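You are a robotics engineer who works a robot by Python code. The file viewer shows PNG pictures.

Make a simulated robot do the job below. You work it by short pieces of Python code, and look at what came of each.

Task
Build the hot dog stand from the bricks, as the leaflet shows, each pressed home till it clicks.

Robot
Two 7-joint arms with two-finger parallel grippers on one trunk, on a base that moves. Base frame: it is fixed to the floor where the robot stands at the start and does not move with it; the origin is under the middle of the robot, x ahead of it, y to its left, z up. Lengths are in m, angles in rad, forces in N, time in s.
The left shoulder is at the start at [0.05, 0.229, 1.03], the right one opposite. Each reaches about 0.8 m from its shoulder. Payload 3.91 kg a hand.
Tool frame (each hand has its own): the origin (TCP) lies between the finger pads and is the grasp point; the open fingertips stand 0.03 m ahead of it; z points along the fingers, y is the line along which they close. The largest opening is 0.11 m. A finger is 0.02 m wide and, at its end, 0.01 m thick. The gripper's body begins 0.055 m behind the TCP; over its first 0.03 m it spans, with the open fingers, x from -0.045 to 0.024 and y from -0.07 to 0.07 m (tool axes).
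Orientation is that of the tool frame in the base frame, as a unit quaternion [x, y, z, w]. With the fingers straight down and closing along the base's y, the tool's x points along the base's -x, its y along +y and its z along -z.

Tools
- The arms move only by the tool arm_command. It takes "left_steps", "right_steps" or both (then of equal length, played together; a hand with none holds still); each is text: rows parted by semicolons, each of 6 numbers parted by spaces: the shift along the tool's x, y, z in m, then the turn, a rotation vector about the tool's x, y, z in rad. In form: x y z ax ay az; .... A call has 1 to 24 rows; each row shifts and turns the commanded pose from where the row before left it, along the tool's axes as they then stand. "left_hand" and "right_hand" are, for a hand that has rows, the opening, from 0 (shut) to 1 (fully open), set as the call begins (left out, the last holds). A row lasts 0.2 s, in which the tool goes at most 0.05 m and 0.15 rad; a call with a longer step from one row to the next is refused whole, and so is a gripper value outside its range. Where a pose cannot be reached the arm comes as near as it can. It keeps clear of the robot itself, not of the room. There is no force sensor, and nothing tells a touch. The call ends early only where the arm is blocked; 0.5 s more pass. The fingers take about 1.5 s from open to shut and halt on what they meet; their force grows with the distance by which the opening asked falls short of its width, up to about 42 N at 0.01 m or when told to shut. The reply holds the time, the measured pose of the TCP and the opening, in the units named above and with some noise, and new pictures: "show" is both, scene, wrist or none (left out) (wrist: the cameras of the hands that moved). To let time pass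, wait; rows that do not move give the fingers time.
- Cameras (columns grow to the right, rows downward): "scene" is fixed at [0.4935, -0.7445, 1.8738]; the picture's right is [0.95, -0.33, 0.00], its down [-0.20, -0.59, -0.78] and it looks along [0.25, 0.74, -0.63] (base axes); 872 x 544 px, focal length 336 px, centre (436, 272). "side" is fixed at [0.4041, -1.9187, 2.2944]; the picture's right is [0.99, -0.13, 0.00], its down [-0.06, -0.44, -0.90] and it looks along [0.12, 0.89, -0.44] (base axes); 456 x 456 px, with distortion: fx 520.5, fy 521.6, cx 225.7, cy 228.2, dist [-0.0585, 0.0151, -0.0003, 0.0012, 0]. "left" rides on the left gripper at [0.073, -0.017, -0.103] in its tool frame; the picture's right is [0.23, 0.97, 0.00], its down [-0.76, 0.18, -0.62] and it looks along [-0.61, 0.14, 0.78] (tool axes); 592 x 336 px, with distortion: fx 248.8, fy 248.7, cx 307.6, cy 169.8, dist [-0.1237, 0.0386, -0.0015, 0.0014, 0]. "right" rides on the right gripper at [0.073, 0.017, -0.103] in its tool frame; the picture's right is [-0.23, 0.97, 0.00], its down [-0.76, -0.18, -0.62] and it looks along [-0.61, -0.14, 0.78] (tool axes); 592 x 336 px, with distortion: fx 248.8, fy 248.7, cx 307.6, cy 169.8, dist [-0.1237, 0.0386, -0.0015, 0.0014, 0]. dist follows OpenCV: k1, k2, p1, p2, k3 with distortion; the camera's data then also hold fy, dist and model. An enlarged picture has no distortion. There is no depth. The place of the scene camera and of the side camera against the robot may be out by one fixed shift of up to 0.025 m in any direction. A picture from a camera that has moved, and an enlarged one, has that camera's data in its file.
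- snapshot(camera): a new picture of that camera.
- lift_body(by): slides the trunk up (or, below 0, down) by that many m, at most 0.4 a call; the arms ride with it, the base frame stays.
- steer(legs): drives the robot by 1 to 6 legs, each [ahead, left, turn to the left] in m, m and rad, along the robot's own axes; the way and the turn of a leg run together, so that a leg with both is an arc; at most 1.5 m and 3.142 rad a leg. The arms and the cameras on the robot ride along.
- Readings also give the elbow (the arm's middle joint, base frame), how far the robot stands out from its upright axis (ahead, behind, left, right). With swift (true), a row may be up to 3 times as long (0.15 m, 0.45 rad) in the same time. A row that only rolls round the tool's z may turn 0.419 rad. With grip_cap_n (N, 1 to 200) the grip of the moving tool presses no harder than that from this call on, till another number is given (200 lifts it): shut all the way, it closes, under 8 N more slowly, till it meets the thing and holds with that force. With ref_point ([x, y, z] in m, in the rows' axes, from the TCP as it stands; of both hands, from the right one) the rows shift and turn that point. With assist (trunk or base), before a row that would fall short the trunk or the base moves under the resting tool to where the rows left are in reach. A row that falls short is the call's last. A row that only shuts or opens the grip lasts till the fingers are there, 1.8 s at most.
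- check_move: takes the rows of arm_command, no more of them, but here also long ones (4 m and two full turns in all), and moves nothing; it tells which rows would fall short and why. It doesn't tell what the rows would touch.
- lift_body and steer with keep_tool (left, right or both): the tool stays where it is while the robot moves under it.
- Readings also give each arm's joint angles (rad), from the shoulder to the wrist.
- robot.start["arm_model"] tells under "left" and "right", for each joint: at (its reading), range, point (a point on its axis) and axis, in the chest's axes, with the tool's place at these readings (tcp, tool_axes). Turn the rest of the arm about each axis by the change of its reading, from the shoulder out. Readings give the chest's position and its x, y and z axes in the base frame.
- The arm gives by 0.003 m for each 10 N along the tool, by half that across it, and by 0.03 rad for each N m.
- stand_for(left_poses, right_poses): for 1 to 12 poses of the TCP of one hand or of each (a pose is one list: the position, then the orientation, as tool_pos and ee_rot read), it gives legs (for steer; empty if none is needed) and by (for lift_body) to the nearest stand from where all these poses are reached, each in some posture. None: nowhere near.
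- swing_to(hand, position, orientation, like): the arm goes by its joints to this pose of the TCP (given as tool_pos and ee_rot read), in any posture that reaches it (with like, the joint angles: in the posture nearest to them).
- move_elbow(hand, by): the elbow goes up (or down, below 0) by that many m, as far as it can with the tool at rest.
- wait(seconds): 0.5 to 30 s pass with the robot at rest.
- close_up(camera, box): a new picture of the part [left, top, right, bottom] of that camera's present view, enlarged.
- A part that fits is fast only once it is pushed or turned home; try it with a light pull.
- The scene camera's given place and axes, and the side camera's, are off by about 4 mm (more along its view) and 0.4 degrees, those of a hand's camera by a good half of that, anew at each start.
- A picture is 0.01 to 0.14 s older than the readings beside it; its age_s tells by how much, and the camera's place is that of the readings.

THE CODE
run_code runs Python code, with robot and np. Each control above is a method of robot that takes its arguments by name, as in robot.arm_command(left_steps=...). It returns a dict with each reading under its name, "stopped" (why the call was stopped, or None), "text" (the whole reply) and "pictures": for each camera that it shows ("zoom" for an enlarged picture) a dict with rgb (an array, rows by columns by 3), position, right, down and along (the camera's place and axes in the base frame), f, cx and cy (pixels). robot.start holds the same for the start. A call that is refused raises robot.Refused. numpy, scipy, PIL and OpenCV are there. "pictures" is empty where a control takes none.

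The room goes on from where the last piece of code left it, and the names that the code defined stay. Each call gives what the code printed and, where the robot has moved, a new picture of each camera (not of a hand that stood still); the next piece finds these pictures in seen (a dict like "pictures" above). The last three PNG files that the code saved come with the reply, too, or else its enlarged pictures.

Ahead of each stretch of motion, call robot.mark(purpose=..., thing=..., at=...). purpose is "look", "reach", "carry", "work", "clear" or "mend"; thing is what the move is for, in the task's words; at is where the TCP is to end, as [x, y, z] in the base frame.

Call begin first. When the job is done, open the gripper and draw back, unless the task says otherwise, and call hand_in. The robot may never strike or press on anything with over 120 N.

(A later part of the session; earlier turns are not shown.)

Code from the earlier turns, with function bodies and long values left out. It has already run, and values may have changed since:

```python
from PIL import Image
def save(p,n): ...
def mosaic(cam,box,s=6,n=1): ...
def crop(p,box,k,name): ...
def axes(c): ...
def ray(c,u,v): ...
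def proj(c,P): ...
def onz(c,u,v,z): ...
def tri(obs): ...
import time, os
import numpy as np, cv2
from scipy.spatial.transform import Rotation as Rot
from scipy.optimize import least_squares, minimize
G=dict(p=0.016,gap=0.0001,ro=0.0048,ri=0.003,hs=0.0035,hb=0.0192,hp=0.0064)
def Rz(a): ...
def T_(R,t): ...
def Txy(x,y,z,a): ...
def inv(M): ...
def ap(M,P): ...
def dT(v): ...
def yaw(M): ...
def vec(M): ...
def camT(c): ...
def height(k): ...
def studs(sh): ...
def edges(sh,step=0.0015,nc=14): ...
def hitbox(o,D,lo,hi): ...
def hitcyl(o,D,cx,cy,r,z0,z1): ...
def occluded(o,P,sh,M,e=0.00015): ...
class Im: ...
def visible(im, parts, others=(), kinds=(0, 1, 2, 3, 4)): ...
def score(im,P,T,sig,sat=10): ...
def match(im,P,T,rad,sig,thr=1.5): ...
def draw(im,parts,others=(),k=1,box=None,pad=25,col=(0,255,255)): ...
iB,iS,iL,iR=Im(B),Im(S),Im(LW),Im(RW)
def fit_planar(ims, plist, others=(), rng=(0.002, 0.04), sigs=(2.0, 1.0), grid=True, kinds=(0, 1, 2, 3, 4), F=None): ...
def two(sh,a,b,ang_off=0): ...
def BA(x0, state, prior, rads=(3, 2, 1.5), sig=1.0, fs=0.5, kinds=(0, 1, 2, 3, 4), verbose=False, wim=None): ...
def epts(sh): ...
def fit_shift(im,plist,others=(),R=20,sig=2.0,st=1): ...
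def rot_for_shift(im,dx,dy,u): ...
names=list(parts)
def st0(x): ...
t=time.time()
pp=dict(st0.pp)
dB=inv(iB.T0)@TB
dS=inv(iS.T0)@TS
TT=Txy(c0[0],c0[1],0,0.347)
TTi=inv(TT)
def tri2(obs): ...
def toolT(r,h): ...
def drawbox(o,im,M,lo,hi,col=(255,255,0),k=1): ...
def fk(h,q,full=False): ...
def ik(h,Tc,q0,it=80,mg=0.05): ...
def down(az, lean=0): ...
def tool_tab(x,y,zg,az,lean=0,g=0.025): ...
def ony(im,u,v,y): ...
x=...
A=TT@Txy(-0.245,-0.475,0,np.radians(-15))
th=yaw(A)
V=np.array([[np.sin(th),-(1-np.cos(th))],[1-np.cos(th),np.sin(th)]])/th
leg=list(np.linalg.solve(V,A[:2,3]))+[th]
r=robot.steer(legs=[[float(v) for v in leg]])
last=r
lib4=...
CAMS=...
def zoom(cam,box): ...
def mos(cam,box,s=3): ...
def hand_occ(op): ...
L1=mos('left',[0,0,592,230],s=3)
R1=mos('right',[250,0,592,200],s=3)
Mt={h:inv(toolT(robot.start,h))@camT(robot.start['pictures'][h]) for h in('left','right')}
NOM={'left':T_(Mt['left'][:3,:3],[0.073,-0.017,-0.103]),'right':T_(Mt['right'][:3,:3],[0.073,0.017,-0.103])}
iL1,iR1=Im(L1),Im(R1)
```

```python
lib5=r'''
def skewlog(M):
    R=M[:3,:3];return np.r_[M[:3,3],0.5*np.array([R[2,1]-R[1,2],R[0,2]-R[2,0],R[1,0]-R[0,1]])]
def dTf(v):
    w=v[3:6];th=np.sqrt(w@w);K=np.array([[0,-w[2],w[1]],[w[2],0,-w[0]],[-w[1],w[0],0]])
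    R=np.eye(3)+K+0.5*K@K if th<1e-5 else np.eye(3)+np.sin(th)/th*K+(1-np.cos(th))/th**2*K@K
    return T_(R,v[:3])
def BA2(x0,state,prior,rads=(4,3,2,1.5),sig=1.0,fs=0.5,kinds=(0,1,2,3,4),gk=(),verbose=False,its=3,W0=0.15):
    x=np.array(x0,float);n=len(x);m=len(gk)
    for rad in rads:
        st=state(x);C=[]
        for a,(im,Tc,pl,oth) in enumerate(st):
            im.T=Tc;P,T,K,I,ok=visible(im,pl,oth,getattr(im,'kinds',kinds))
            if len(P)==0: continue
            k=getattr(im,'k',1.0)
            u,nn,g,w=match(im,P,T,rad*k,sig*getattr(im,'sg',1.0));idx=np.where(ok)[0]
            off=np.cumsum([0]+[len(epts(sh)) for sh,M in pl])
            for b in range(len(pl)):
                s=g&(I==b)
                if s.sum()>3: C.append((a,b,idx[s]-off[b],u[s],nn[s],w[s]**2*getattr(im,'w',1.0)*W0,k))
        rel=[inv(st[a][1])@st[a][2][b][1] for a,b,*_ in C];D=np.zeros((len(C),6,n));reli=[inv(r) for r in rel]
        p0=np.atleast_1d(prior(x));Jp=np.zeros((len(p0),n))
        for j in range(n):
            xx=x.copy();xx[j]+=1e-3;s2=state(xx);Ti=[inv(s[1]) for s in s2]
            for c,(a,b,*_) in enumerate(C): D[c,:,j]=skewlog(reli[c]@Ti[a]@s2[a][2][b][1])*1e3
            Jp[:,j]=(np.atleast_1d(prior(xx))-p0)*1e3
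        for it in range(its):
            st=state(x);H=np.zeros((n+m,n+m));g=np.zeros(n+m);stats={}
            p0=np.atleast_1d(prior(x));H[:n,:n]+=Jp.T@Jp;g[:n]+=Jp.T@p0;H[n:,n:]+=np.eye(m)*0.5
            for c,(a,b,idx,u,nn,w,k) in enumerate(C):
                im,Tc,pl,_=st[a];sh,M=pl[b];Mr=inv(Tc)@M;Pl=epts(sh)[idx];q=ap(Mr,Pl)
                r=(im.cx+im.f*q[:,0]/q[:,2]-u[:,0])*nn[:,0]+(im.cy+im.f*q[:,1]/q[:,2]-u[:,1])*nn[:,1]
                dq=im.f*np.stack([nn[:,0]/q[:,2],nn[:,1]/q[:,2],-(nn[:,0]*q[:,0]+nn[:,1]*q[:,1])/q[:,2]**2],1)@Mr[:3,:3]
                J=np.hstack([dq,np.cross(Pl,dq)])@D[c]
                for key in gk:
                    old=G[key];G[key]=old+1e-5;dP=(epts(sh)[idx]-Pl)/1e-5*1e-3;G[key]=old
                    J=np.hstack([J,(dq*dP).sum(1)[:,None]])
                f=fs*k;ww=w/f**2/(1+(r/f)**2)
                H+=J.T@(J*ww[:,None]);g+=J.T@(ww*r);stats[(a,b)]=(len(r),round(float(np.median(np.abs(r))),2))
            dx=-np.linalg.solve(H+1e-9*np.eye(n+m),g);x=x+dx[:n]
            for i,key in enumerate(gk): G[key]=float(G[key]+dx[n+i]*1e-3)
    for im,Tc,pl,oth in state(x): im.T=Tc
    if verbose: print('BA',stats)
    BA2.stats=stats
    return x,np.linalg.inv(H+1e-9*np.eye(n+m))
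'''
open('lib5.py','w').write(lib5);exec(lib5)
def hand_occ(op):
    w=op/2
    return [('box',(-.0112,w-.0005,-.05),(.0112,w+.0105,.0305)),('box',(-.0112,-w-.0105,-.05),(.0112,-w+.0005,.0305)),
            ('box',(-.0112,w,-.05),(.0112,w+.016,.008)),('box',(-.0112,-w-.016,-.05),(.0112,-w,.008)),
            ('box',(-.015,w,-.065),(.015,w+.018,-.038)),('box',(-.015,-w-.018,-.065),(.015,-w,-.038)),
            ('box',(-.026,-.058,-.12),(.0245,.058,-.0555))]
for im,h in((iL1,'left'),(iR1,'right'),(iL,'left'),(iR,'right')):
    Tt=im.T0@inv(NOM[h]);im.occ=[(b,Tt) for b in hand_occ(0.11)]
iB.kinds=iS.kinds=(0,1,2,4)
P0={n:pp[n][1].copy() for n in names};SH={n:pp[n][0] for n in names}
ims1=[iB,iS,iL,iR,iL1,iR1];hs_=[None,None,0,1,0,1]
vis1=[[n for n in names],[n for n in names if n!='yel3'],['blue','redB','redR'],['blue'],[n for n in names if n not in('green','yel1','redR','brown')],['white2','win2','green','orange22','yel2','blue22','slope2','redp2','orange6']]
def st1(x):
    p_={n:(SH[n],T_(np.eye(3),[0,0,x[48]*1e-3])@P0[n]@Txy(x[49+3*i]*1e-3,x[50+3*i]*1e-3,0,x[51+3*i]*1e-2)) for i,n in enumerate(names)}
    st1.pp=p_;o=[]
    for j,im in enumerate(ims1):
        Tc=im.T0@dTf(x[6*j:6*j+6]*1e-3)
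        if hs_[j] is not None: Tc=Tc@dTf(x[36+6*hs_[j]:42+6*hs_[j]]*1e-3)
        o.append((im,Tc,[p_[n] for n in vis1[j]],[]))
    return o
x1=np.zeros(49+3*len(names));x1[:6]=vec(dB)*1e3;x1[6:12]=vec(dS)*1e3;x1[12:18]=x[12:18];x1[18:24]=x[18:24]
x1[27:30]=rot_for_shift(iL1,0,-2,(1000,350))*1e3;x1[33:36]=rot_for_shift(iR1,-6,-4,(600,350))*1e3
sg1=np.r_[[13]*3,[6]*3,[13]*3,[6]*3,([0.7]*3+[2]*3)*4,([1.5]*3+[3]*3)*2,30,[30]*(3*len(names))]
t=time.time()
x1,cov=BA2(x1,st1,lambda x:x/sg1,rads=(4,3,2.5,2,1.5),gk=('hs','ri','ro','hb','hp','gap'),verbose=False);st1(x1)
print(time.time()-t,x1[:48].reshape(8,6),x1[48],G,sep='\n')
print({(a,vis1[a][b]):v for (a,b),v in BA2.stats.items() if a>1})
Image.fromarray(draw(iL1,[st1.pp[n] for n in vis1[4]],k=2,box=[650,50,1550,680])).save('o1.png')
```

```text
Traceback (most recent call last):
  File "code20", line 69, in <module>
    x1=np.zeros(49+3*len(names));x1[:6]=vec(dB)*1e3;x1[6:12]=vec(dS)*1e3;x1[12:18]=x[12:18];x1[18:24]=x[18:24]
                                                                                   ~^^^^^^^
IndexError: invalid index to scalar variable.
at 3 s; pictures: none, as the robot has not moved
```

```python
x1=np.zeros(49+3*len(names));x1[:6]=vec(dB)*1e3;x1[6:12]=vec(dS)*1e3;x1[12:18]=vec(inv(iL.T0)@iL.T)*1e3;x1[18:24]=vec(inv(iR.T0)@iR.T)*1e3
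x1[27:30]=rot_for_shift(iL1,0,-2,(1000,350))*1e3;x1[33:36]=rot_for_shift(iR1,-6,-4,(600,350))*1e3
sg1=np.r_[[13]*3,[6]*3,[13]*3,[6]*3,([0.7]*3+[2]*3)*4,([1.5]*3+[3]*3)*2,30,[30]*(3*len(names))]
t=time.time()
x1,cov=BA2(x1,st1,lambda x:x/sg1,rads=(4,3,2.5,2,1.5),gk=('hs','ri','ro','hb','hp','gap'),verbose=False);st1(x1)
print(time.time()-t,x1[:48].reshape(8,6),x1[48],G,sep='\n')
print({(a,vis1[a][b]):v for (a,b),v in BA2.stats.items() if a>1})
Image.fromarray(draw(iL1,[st1.pp[n] for n in vis1[4]],k=2,box=[650,50,1550,680])).save('o1.png')
```

```text
14.130163192749023
[[ -8.6435   9.114   -9.2239   5.6035  -0.6241  -3.086 ]
 [-12.1361   7.2818  -7.8623  -5.4724   2.1787  -4.679 ]
 [ -0.2897   0.0925   0.0433  -0.007   -1.1114  -0.2659]
 [ -0.0454  -0.2818   0.0264   1.0693  -0.2612  -1.0088]
 [  0.3074  -0.0101  -0.0488   1.0292  -0.5251   0.1033]
 [  0.0931   0.3009   0.0448  -0.6673   1.2092   1.1783]
 [  0.0812   0.3776  -0.0243   2.2998  -3.6823  -0.3667]
 [  0.2214   0.0868   0.3297   0.9038   2.1328   0.3811]]
1.612342087081
{'p': 0.016, 'gap': 0.00029590187434460664, 'ro': 0.004662537171149518, 'ri': 0.0026746147963185836, 'hs': 0.004545564991512604, 'hb': 0.01863489929460326, 'hp': 0.00579245890077445}
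{(2, 'blue'): (243, 0.25), (2, 'redB'): (224, 0.17), (2, 'redR'): (69, 0.18), (3, 'blue'): (88, 0.18), (4, 'blue'): (335, 0.33), (4, 'white1'): (587, 0.26), (4, 'white2'): (318, 0.32), (4, 'orange6'): (570, 0.23), (4, 'yel2'): (386, 0.2), (4, 'redp1'): (524, 0.21), (4, 'redp2'): (576, 0.2), (4, 'redA'): (251, 0.29), (4, 'redB'): (158, 0.2), (4, 'white22'): (242, 0.3), (4, 'orange22'): (273, 0.39), (4, 'blue22'): (235, 0.17), (4, 'win1'): (154, 0.23), (4, 'win2'): (53, 0.46), (4, 'slope1'): (154, 0.22), (4, 'slope2'): (157, 0.25), (4, 'yel3'): (155, 0.16), (5, 'white2'): (590, 0.2), (5, 'win2'): (184, 0.45), (5, 'green'): (186, 0.3), (5, 'orange22'): (217, 0.46), (5, 'yel2'): (415, 0.33), (5, 'blue22'): (78, 0.48), (5, 'slope2'): (11, 0.78), (5, 'redp2'): (237, 0.79), (5, 'orange6'): (82, 0.64)}
at 3 s; pictures: o1.png
```

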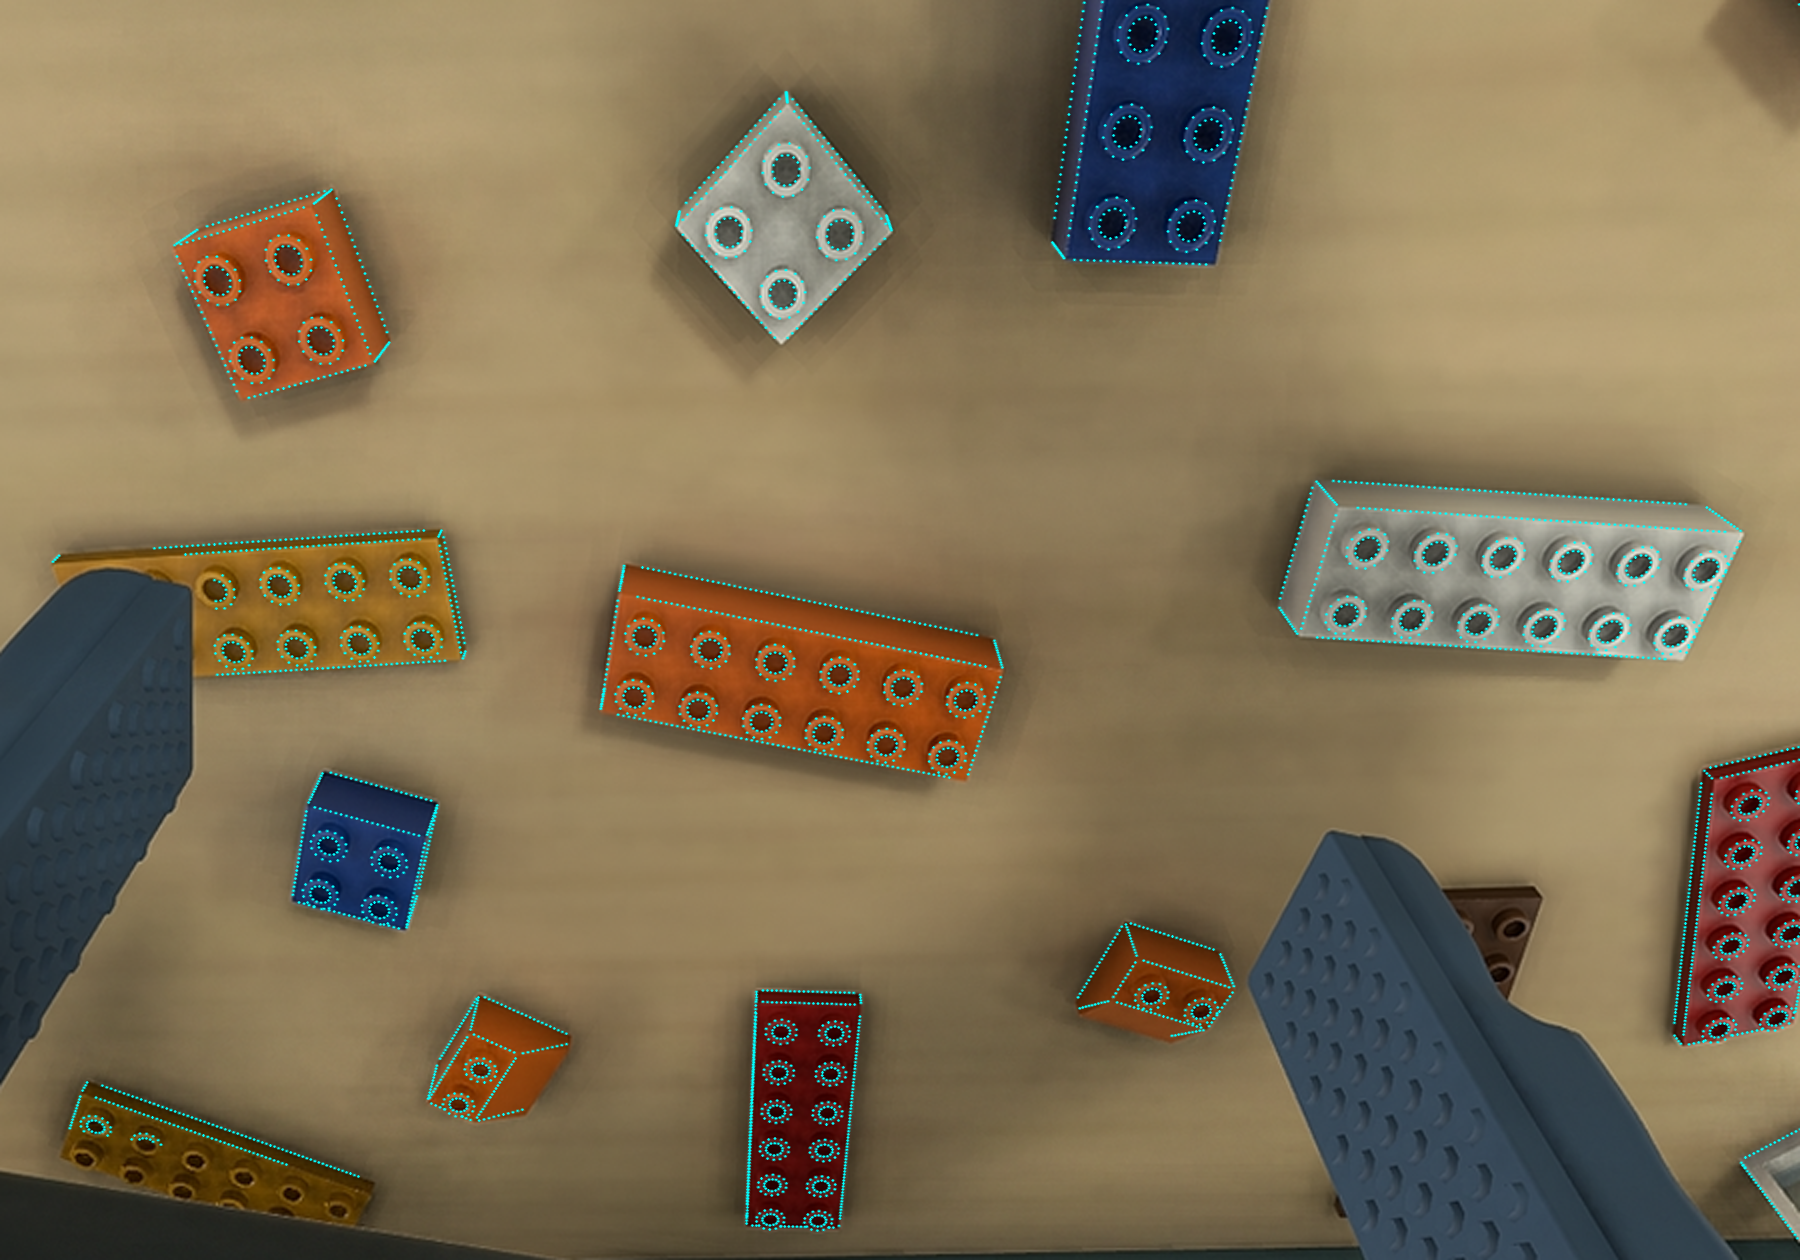

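```python
# visible bottom edge sits ~0.6 mm above the nominal bottom
src=open('lib.py').read()
src=src.replace("for z,kind in((h,0),(0,1)):","for z,kind in((h,0),(G['zb'],1)):").replace("circ(0,0,0,a,1,36)","circ(0,0,G['zb'],a,1,36)").replace("seg([-a,s*b,0],[a,s*b,0],1,na)","seg([-a,s*b,G['zb']],[a,s*b,G['zb']],1,na)").replace("seg([s*a,-b,0],[s*a,b,0],1,nb);seg([-a","seg([s*a,-b,G['zb']],[s*a,b,G['zb']],1,nb);seg([-a")
Gs=dict(G);open('lib.py','w').write(src);exec(src)
G.update(Gs);G.update(hb=0.0192,hp=0.0064,zb=0.0006,gap=0.0003)
MAP={n:T_(np.eye(3),[0,0,-0.0006])@st1.pp[n][1] for n in names};zt=MAP['green'][2,3];print(zt)
dB=dTf(x1[:6]*1e-3);dS=dTf(x1[6:12]*1e-3);TB=iB.T.copy();TS=iS.T.copy()
MOUNT={'left':NOM['left']@dTf(x1[36:42]*1e-3),'right':NOM['right']@dTf(x1[42:48]*1e-3)}
lib6=r'''
def boxpts(lo,hi,d):
    ax=[np.linspace(l,h,max(2,int(np.ceil((h-l)/d))+1)) for l,h in zip(lo,hi)]
    P=np.stack(np.meshgrid(*ax,indexing='ij'),-1).reshape(-1,3)
    return P[(np.isclose(P,lo)|np.isclose(P,hi)).any(1)]
def cylpts(r,z0,z1,d=0.012):
    return np.array([[r*np.cos(t),r*np.sin(t),z] for t in np.arange(16)*np.pi/8 for z in np.linspace(z0,z1,max(2,int((z1-z0)/d)+1))])
_hp={}
def handpts(h,op):
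    key=(h,round(op,3))
    if key not in _hp:
        w=op/2;cy=-0.017 if h=='left' else 0.017
        f=np.vstack([boxpts((-.01,w,.008),(.01,w+.010,.03),.005),boxpts((-.011,w,-.04),(.011,w+.016,.008),.008),boxpts((-.015,w,-.06),(.015,w+.018,-.04),.01)])
        _hp[key]={'finger':np.vstack([f,f*[1,-1,1]]),
          'body':np.vstack([boxpts((-.024,-.058,-.115),(.024,.058,-.055),.012),boxpts((-.045,-.028,-.122),(-.024,.028,-.075),.012)]),
          'wrist':np.vstack([cylpts(.038,-.16,-.115),cylpts(.055,-.215,-.165),cylpts(.04,-.235,-.215)]),
          'cam':np.vstack([boxpts((.060,cy-.02,-.135),(.102,cy+.02,-.093),.012),boxpts((.03,cy-.01,-.14),(.07,cy+.01,-.115),.012)])}
    return _hp[key]
def partbox(n):
    k,nx,ny=SH[n];return np.array([-nx*.008,-ny*.008,0]),np.array([nx*.008,ny*.008,height(k)+G['hs']])
def sdf(P,M,lo,hi):
    q=ap(inv(M),P);d=np.maximum(lo-q,q-hi);return np.linalg.norm(np.maximum(d,0),axis=1)+np.minimum(d.max(1),0)
def obstacles(skip=()):
    o={n:(M,*partbox(n)) for n,M in MAP.items() if n not in skip};o.update({k:v for k,v in FIX.items() if k not in skip});return o
def clearance(h,Ts,op,held=None,skip=(),top=4):
    hp=dict(handpts(h,op));sk=list(skip)
    if held is not None: hp['held']=ap(held[1],boxpts(*partbox(held[0]),.006));sk.append(held[0])
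    out={}
    for b,P in hp.items():
        W=np.vstack([ap(T,P) for T in Ts])
        for n,(M,lo,hi) in obstacles(sk).items():
            d=sdf(W,M,lo,hi);i=int(d.argmin());out[(b,n)]=(round(float(d[i])*1e3,1),i//len(P))
    return sorted(out.items(),key=lambda kv:kv[1][0])[:top]
def bez(C,t):
    C=[np.array(c,float)[None] for c in C];t=t[:,None]
    while len(C)>1: C=[a*(1-t)+b*t for a,b in zip(C[:-1],C[1:])]
    return C[0]
def dense(T0,T1,ctrl=(),rot=(0.1,0.85),N=300):
    t=np.linspace(0,1,N);P=bez([T0[:3,3],*ctrl,T1[:3,3]],t)
    rv=Rot.from_matrix(T1[:3,:3]@T0[:3,:3].T).as_rotvec();s=np.clip((t-rot[0])/(rot[1]-rot[0]),0,1);s=0.5*s+0.5*s*s*(3-2*s)
    R=Rot.from_rotvec(s[:,None]*rv).as_matrix()@T0[:3,:3]
    return [T_(r,p) for r,p in zip(R,P)]
UP=np.array([0,0,1.])
def arc(T0,T1,z0=None,z1=None,rot=(0.12,0.85)):
    c=[]
    if z0 is not None: a=T0[:3,3].copy();a[2]=z0;c+=[a,a]
    if z1 is not None: b=T1[:3,3].copy();b[2]=z1;c+=[b,b]
    return dense(T0,T1,c,rot)
def line(T0,T1,N=30): return dense(T0,T1,(),(0,1),N)
def timed(D,v=0.042,w=0.135,v0=0.3,v1=0.2,acc=0.35,n=None):
    P=np.array([T[:3,3] for T in D]);R=Rot.from_matrix(np.array([T[:3,:3] for T in D]))
    c=np.maximum(np.linalg.norm(np.diff(P,axis=0),axis=1)/v,(R[1:]*R[:-1].inv()).magnitude()/w)+1e-9
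    s=np.r_[0,np.cumsum(c)];m=(s[1:]+s[:-1])/2
    sp=np.minimum(1,np.minimum(np.sqrt(v0**2+2*acc*m),np.sqrt(v1**2+2*acc*0.6*(s[-1]-m))))
    tt=np.r_[0,np.cumsum(c/sp)];k=max(1,int(np.ceil(tt[-1]))) if n is None else n
    out=[]
    for q in np.linspace(0,tt[-1],k+1)[1:]:
        i=min(len(D)-2,max(0,np.searchsorted(tt,q)-1));f=(q-tt[i])/(tt[i+1]-tt[i])
        out.append(T_((Rot.from_rotvec(f*(R[i+1]*R[i].inv()).as_rotvec())*R[i]).as_matrix(),P[i]*(1-f)+P[i+1]*f))
    return out
def rows(T0,Ts):
    o=[]
    for T in Ts:
        v=vec(inv(T0)@T);o.append(' '.join(f'{x:.6f}' for x in v));T0=T
    return '; '.join(o)
LOG=[]
def go(left=None,right=None,lo=None,ro=None,**kw):
    global last
    n=max(len(left or []),len(right or []));a={}
    for h,Ts,op in(('left',left,lo),('right',right,ro)):
        if Ts:
            Ts=list(Ts)+[Ts[-1]]*(n-len(Ts));a[h+'_steps']=rows(CMD[h],Ts)
            if op is not None: a[h+'_hand']=float(np.clip(op/0.11,0,1))
    r=robot.arm_command(**a,**kw);last=r
    for h,Ts in(('left',left),('right',right)):
        if Ts:
            CMD[h]=Ts[-1].copy();M=toolT(r,h);e=np.r_[TT[:3,:3].T@(M[:3,3]-CMD[h][:3,3]),TT[:3,:3].T@Rot.from_matrix(M[:3,:3]@CMD[h][:3,:3].T).as_rotvec()]*1e3
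            print(f"t={r['time']} {h} rows={n} tab={ap(TTi,M[:3,3])} err={np.round(e,1)} open={r[h+'_opening']} q={np.round(r[h+'_joint angles'],2)} chestz={r['chest position'][2]}");LOG.append((h,CMD[h].copy(),r))
    if r['stopped']: print('STOPPED',r['stopped'],r['text'])
    return r
def chk(h,Ts):
    r=robot.check_move(**{h+'_steps':rows(CMD[h],Ts)});print(r['text']);return r
def mark(p,thing,T): robot.mark(purpose=p,thing=thing,at=[round(float(v),4) for v in T[:3,3]])
def up(T,d): return T_(np.eye(3),[0,0,d])@T
def graspT(M,az,tip,lean=0,off=0):
    # az: looking direction in the part's frame (deg); tip: fingertip height over the part's bottom
    R=down(np.radians(az),np.radians(lean));p=np.array([off*np.cos(np.radians(az)),off*np.sin(np.radians(az)),tip])-R[:,2]*0.03
    return M@T_(R,p)
def azof(T): d=-(TT[:3,:3].T@T[:3,0]);return float(np.degrees(np.arctan2(d[1],d[0])))
'''
open('lib6.py','w').write(lib6);exec(lib6)
lf0=np.array([0.2897,-0.6438,zt]);lf1=np.array([0.2669,-1.0659,zt]);lt=np.array([0.4376,-0.6539,0.985])
ey=(lf0-lf1)/np.linalg.norm(lf0-lf1);ez=(lt-lf0)-ey*((lt-lf0)@ey);Lz=np.linalg.norm(ez);ez/=Lz;ex=np.cross(ey,ez)
FIX={'table':(TT,np.array([0,-1.5,zt-0.03]),np.array([0.55,0,zt])),'divider':(TT,np.array([0.549,-1.5,zt]),np.array([0.58,0.004,1.075])),
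'leaflet':(TT@T_(np.array([ex,ey,ez]).T,lf0),np.array([0,-0.425,0]),np.array([0.006,0.003,Lz]))}
hdg=0.0852
CMD={h:T_(down(hdg),last[h+'_tool_pos']) for h in('left','right')}
Tg=graspT(MAP['white22'],90,0.0065);print(azof(Tg))
Ts=timed(arc(CMD['left'],up(Tg,0.03),None,Tg[2,3]+0.08,rot=(0,0.8)))
print(len(Ts),clearance('left',Ts+[Tg],0.05));chk('left',Ts+[Tg])
```

```text
0.7212042961006936
-47.94623470740055
8 [(('finger', 'table'), (6.5, 8)), (('finger', 'white22'), (9.0, 8)), (('finger', 'blue'), (27.5, 8)), (('finger', 'orange6'), (51.5, 8))]
every row is in reach
at 3 s; pictures: scene, side
```

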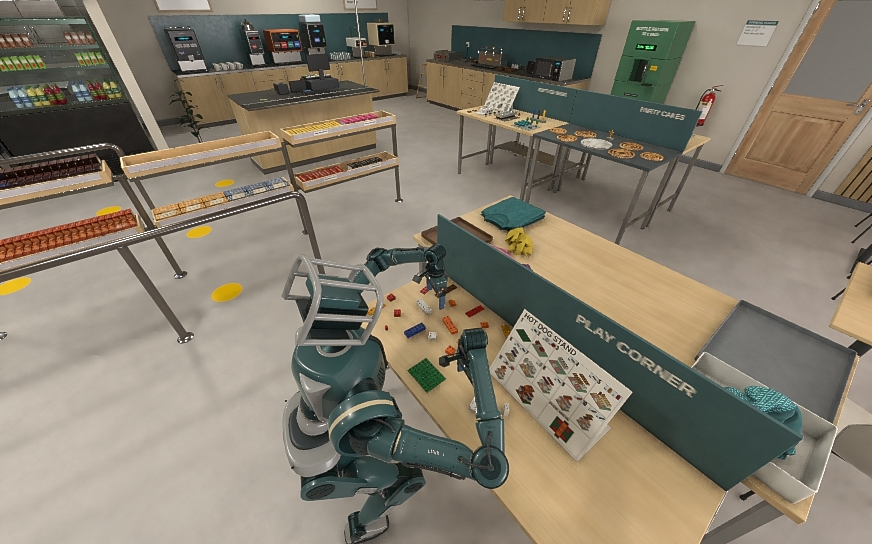

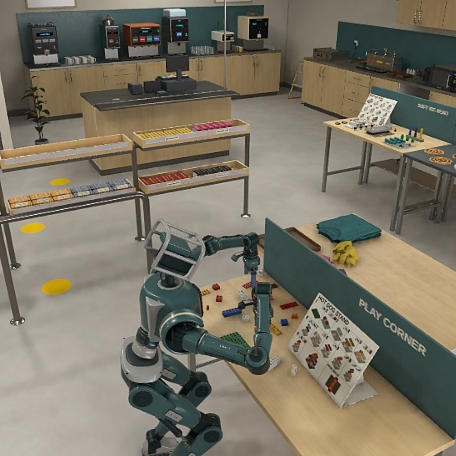

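```python
mark('reach','white 2x2 brick',Tg)
go(left=Ts,lo=0.05)
W2=mos('left',[130,0,480,230],s=4);save(W2,'o1.png');print(vec(inv(CMD['left']@MOUNT['left'])@camT(W2))*1e3)
```

```text
t=4.5 left rows=8 tab=[ 0.2192 -0.3712  0.7855] err=[ 0.3 -0.2 -2.2  5.6  1.1 -1.1] open=0.0503 q=[ 1.31  0.92 -1.43  1.94  1.4  -1.57  0.44] chestz=1.0308
[-0.2038 -0.9211  2.2807 -1.6361  4.5408  4.197 ]
at 5 s; pictures: scene, left, side, o1.png
```

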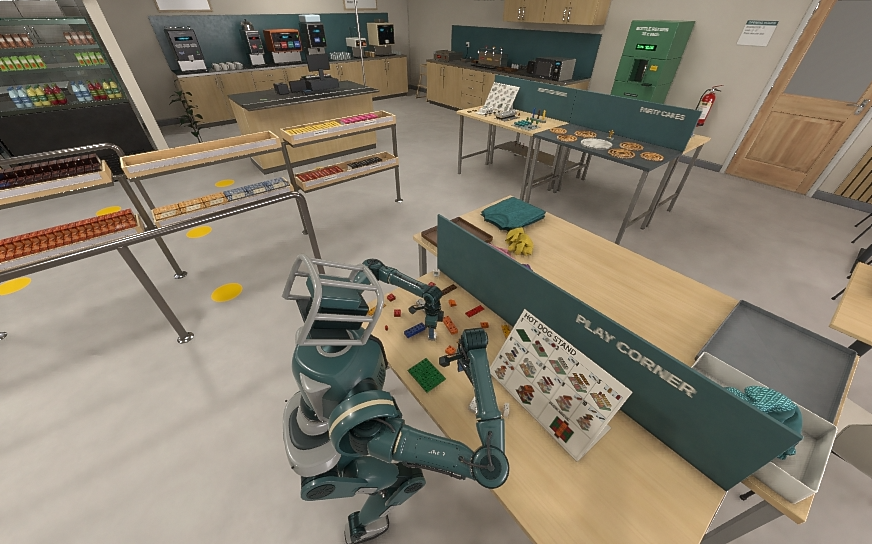

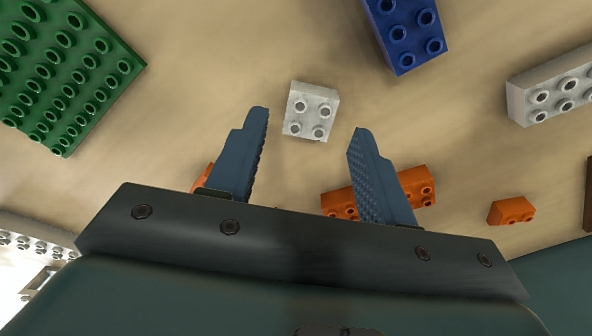

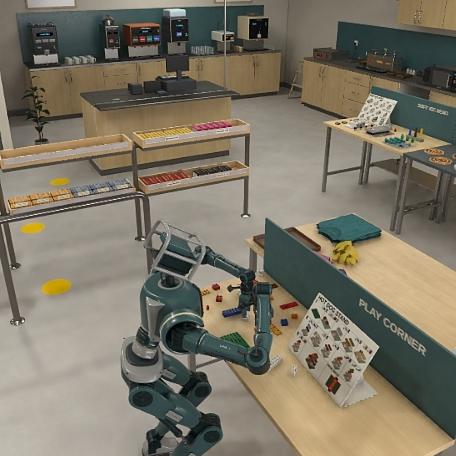

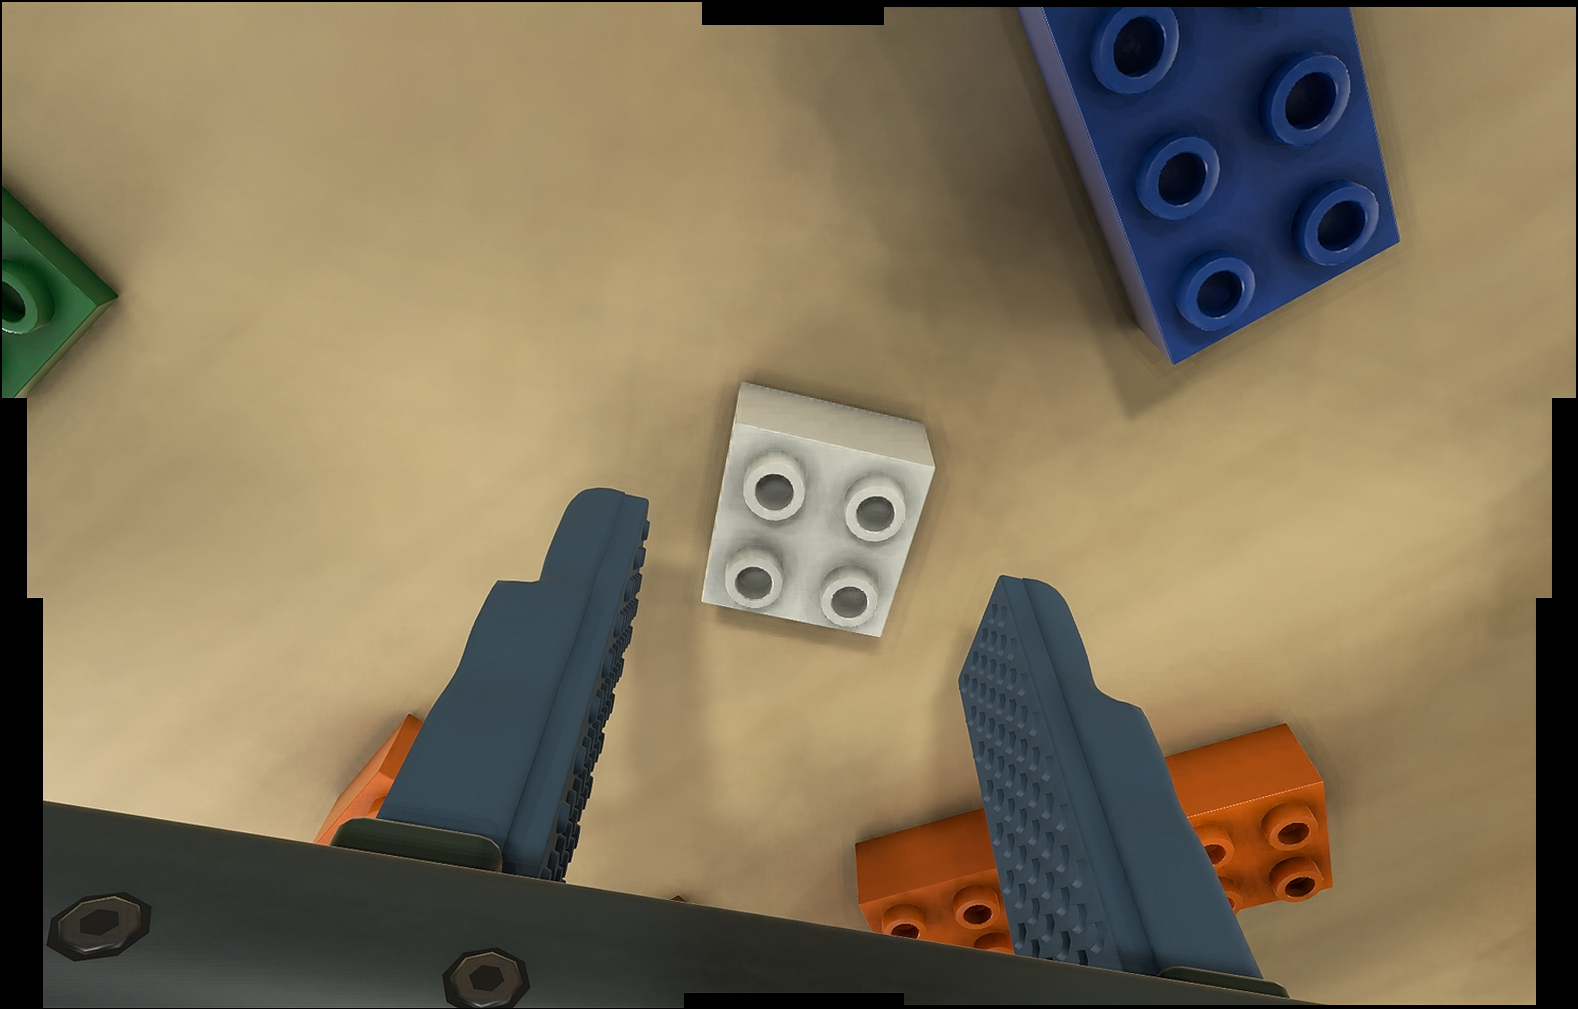

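```python
lib7=r'''
def wim(c,h,op,Ttool=None):
    im=Im(c);im.h=h;im.op=op
    if Ttool is not None: im.T=Ttool@MOUNT[h]
    im.k=max(1.0,c['f']/750);im.sg=1.0 if h=='left' else 1.2
    setocc(im);return im
def setocc(im): Tt=im.T@inv(MOUNT[im.h]);im.occ=[(b,Tt) for b in hand_occ(im.op)]
def PL(ns): return [(SH[n],MAP[n]) for n in ns]
def locate(im,ns,R=24,others=(),held=None):
    pl=PL(ns)
    v,dx,dy=fit_shift(im,pl,others,R=R,sig=2.0,st=2)
    P,*_=visible(im,pl,others);im.T=im.T@dTf(np.r_[0,0,0,rot_for_shift(im,dx,dy,im.pr(P).mean(0))]);T0=im.T.copy();setocc(im)
    x,cov=BA2(np.zeros(6),lambda x:[(im,T0@dTf(x*1e-3),pl,others)],lambda x:x/np.array([3,3,3,12,12,12]),rads=(6,4,3,2,1.5))
    setocc(im);print('locate',round(v,2),dx,dy,{ns[b]:s for (a,b),s in BA2.stats.items()},'sd',np.round(np.sqrt(np.diag(cov)),2))
    return im.T@inv(MOUNT[im.h])
def diff(A,B): return np.round(np.r_[TT[:3,:3].T@(A[:3,3]-B[:3,3]),TT[:3,:3].T@Rot.from_matrix(A[:3,:3]@B[:3,:3].T).as_rotvec()]*1e3,2)
'''
open('lib7.py','w').write(lib7);exec(lib7)
W2b=mos('left',[0,0,592,230],s=3)
i2=wim(W2b,'left',0.05)
Tv=locate(i2,['white22','blue','green','white1','orange6','slope1'])
print('vis-cmd',diff(Tv,CMD['left']),'vis-read',diff(Tv,toolT(last,'left')),'L1 vis-read',diff(iL1.T@inv(MOUNT['left']),T_(down(hdg),[0.7964,0.1729,0.9821])))
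def fingerfig(c,h,op,k=3,Mo=None):
    im=Im(c,MOUNT[h] if Mo is None else Mo);outs=[]
    for s in(-1,1):
        C=np.array([[.01,s*op/2,-0.02],[.01,s*op/2,.03],[-.01,s*op/2,.03],[-.01,s*op/2,-0.02]]);u=im.pr(C);m=u[1:3].mean(0).astype(int);r=int(c['f']/8)
        o=cv2.resize(c['rgb'][m[1]-r:m[1]+r,m[0]-r:m[0]+r],(600,600),interpolation=cv2.INTER_CUBIC);o=(255*(o/255.)**0.7).astype(np.uint8);k=300/r
        cv2.polylines(o,[(((u-m+r+0.5)*k-0.5)*16).astype(np.int32)],False,(255,255,0),1,cv2.LINE_AA,4);outs.append(o);print(u[1:3].round(1).tolist(),m-r,k)
    return np.hstack(outs)
Image.fromarray(np.vstack([fingerfig(L1,'left',0.11),fingerfig(W2,'left',0.05)])).save('o1.png')
Image.fromarray(draw(i2,PL(['white22','blue','green','white1','orange6','slope1']))).save('o2.png')
```

```text
locate 0.49 2.0 0.0 {'white22': (209, 0.44), 'blue': (185, 0.41), 'green': (700, 0.48), 'white1': (209, 0.43), 'orange6': (154, 0.31), 'slope1': (157, 0.34)} sd [0.06 0.08 0.03 0.49 0.22 0.13]
vis-cmd [ 0.79 -0.01 -1.39  5.28  4.2  -2.2 ] vis-read [ 0.47  0.18  0.81 -0.27  3.11 -1.09] L1 vis-read [-0.11  0.4  -0.34 -0.67  2.29 -0.74]
[[754.0, 335.9], [753.5, 431.9]] [660 290] 3.225806451612903
[[1313.0, 456.6], [1270.8, 534.6]] [1198  402] 3.225806451612903
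[[660.1, 490.0], [641.9, 610.6]] [527 426] 2.4193548387096775
[[998.1, 563.0], [954.8, 672.8]] [852 493] 2.4193548387096775
at 5 s; pictures: o1.png, o2.png
```

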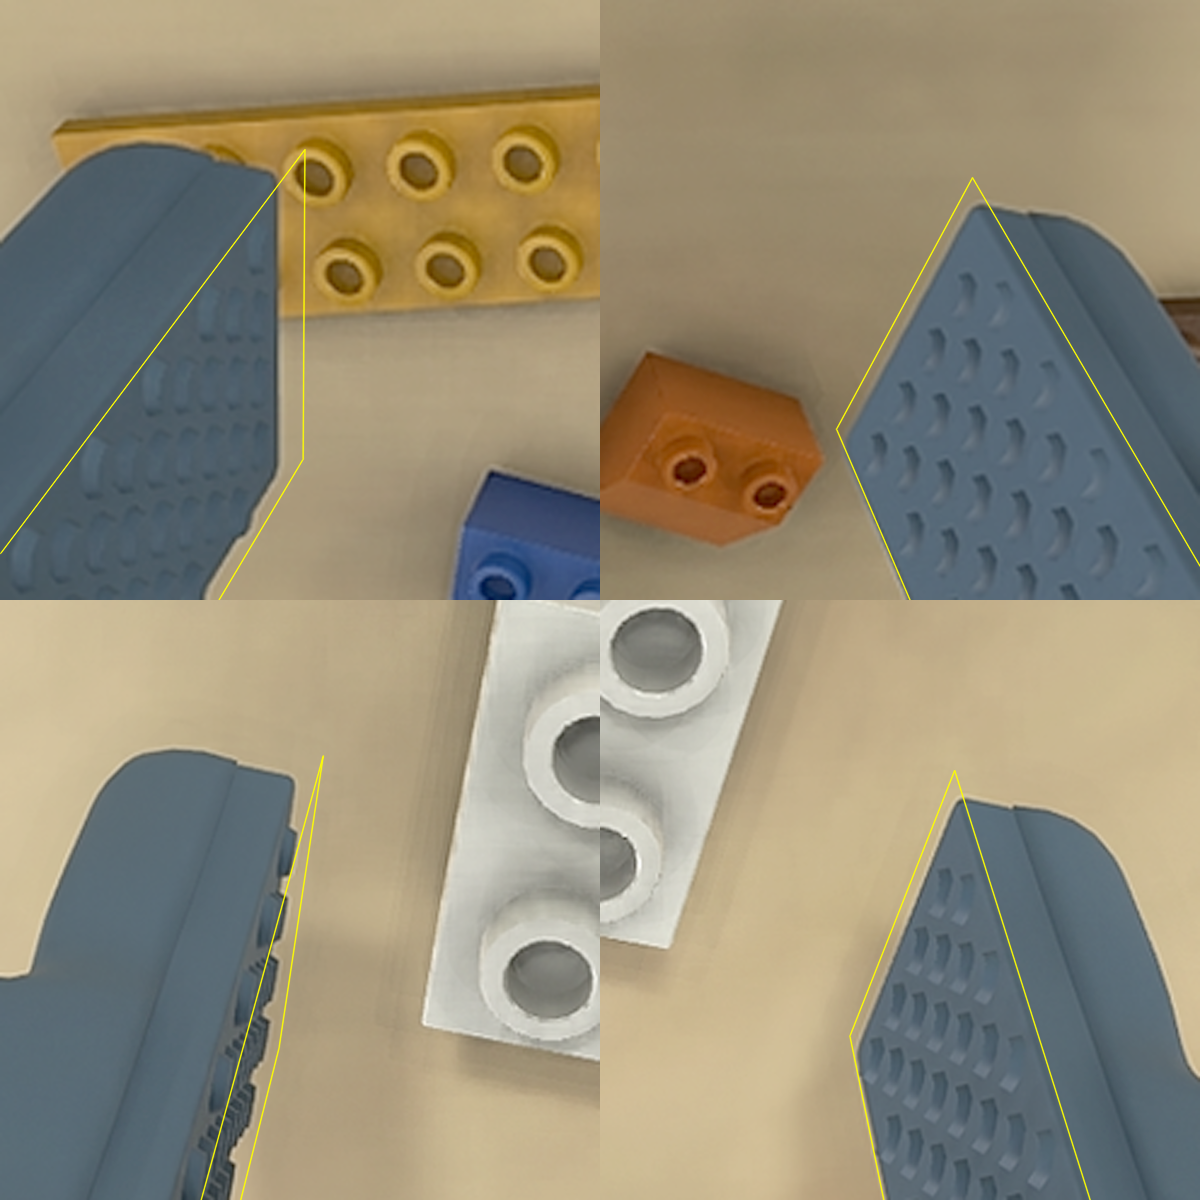

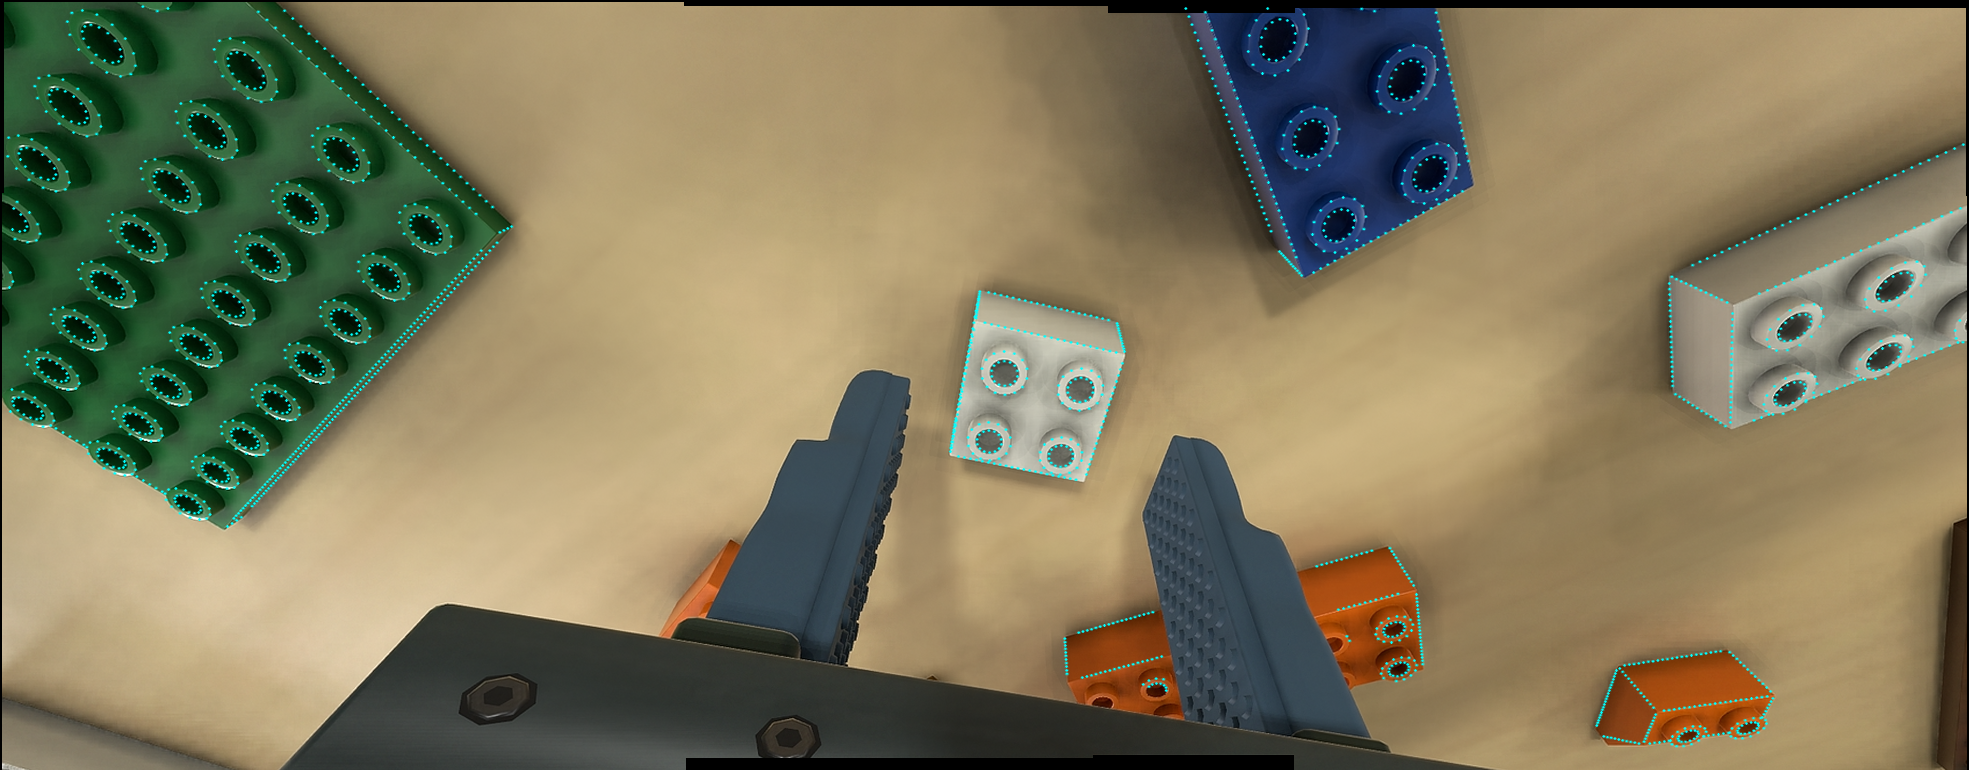

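```python
FO=[(L1,0.11,-1,1,746.2,344.6),(L1,0.11,-1,-1,746.5,437.2),(L1,0.11,1,1,1315.2,465.2),(L1,0.11,1,-1,1274.6,542.4),(W2,0.05,-1,1,648.9,499.2),(W2,0.05,1,1,1000.8,574.4),(W2,0.05,1,-1,958.7,681.1)]
def fres(v,FO=FO,h='left'):
    o=[]
    for c,op,s,sx,u,w in FO:
        im=Im(c,dTf(np.r_[0,0,0,v[5:8]]*1e-3)@MOUNT[h]);P=np.array([v[0]+sx*v[1],v[2]+s*(op*500+v[3]),v[4]])*1e-3
        o+=list(im.pr(P)[0]-[u-0.5,w-0.5])
    return np.r_[o,v[5:8]/3]
sol=least_squares(fres,[0,10,0,0,30,0,0,0]);print(sol.x,sol.fun,np.sqrt(np.diag(np.linalg.inv(sol.jac.T@sol.jac))))
print(MOUNT['left'])
```

```text
[-1.1423  9.8042 -0.3042  1.0332 29.2395  1.1392  0.2861  1.4869] [-0.2565 -0.8926 -0.2655  0.1357  0.0357  0.0247 -0.6757 -1.2854  0.4198  0.5201  0.3787  0.4256  0.019   0.5432  0.3797  0.0954  0.4956] [0.342  0.0879 0.1363 0.1874 0.5877 2.516  2.9669 1.7241]
[[ 0.2266 -0.7627 -0.6057  0.0716]
 [ 0.974   0.1789  0.1392 -0.0184]
 [ 0.0022 -0.6215  0.7834 -0.1015]
 [ 0.      0.      0.      1.    ]]
at 5 s; pictures: none, as the robot has not moved
```

```python
MOUNT['left']=dTf(np.r_[1.14,0.3,0.76,1.14,0.29,1.49]*1e-3*np.array([1,1,1,0,0,0]))@dTf(np.r_[0,0,0,1.14,0.29,1.49]*1e-3)@MOUNT['left']
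sh_=T_(np.eye(3),[0,0,0.720-zt]);zt=0.720
for n in MAP: MAP[n]=sh_@MAP[n]
TB=sh_@TB;TS=sh_@TS;i2.T=sh_@i2.T
FIX['table']=(TT,np.array([0,-1.5,zt-0.03]),np.array([0.55,0,zt]))
Tv=i2.T@inv(MOUNT['left']);print(diff(Tv,CMD['left']),diff(Tv,toolT(last,'left')))
CAL=[('left',i2.T.copy(),toolT(last,'left'),CMD['left'].copy())]
Tg=graspT(MAP['white22'],90,0.007)
Tc=CMD['left']@inv(Tv)@Tg
go(left=timed(line(CMD['left'],Tc),v=0.02))
go(left=[Tc],lo=0.0)
c=mos('left',[0,0,592,230],s=3);i3=wim(c,'left',0.030,Tg)
Tv=locate(i3,['blue','green','white1','orange6','slope1']);print('vis-target',diff(Tv,Tg),'vis-cmd',diff(Tv,CMD['left']),'vis-read',diff(Tv,toolT(last,'left')))
CAL.append(('left',i3.T.copy(),toolT(last,'left'),CMD['left'].copy()))
W3=mos('left',[230,80,400,200],s=5);save(W3,'o1.png')
```

```text
[ 1.33 -1.06 -1.84  5.83  3.15 -0.72] [ 1.01 -0.87  0.36  0.28  2.06  0.4 ]
t=5.8 left rows=4 tab=[ 0.2186 -0.3712  0.7575] err=[ 0.9 -1.1 -1.3 -1.4  3.2  0.1] open=0.0503 q=[ 1.25  0.92 -1.45  1.93  1.35 -1.51  0.43] chestz=1.0308
t=6.5 left rows=1 tab=[ 0.2185 -0.371   0.7573] err=[ 0.9 -0.9 -1.5 -4.2  2.6 -1.8] open=0.0301 q=[ 1.25  0.92 -1.45  1.93  1.35 -1.51  0.43] chestz=1.0308
locate 0.51 6.0 -6.0 {'blue': (68, 0.26), 'green': (511, 0.34), 'white1': (70, 0.56), 'orange6': (60, 0.16), 'slope1': (22, 0.08)} sd [0.09 0.09 0.06 0.59 0.34 0.18]
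vis-target [ 0.52 -0.58  0.64 -8.53 -0.4  -1.38] vis-cmd [ 1.76 -1.47 -1.19 -2.7   2.74 -2.11] vis-read [ 0.9  -0.53  0.34  1.45  0.11 -0.27]
at 7 s; pictures: scene, left, side, o1.png
```

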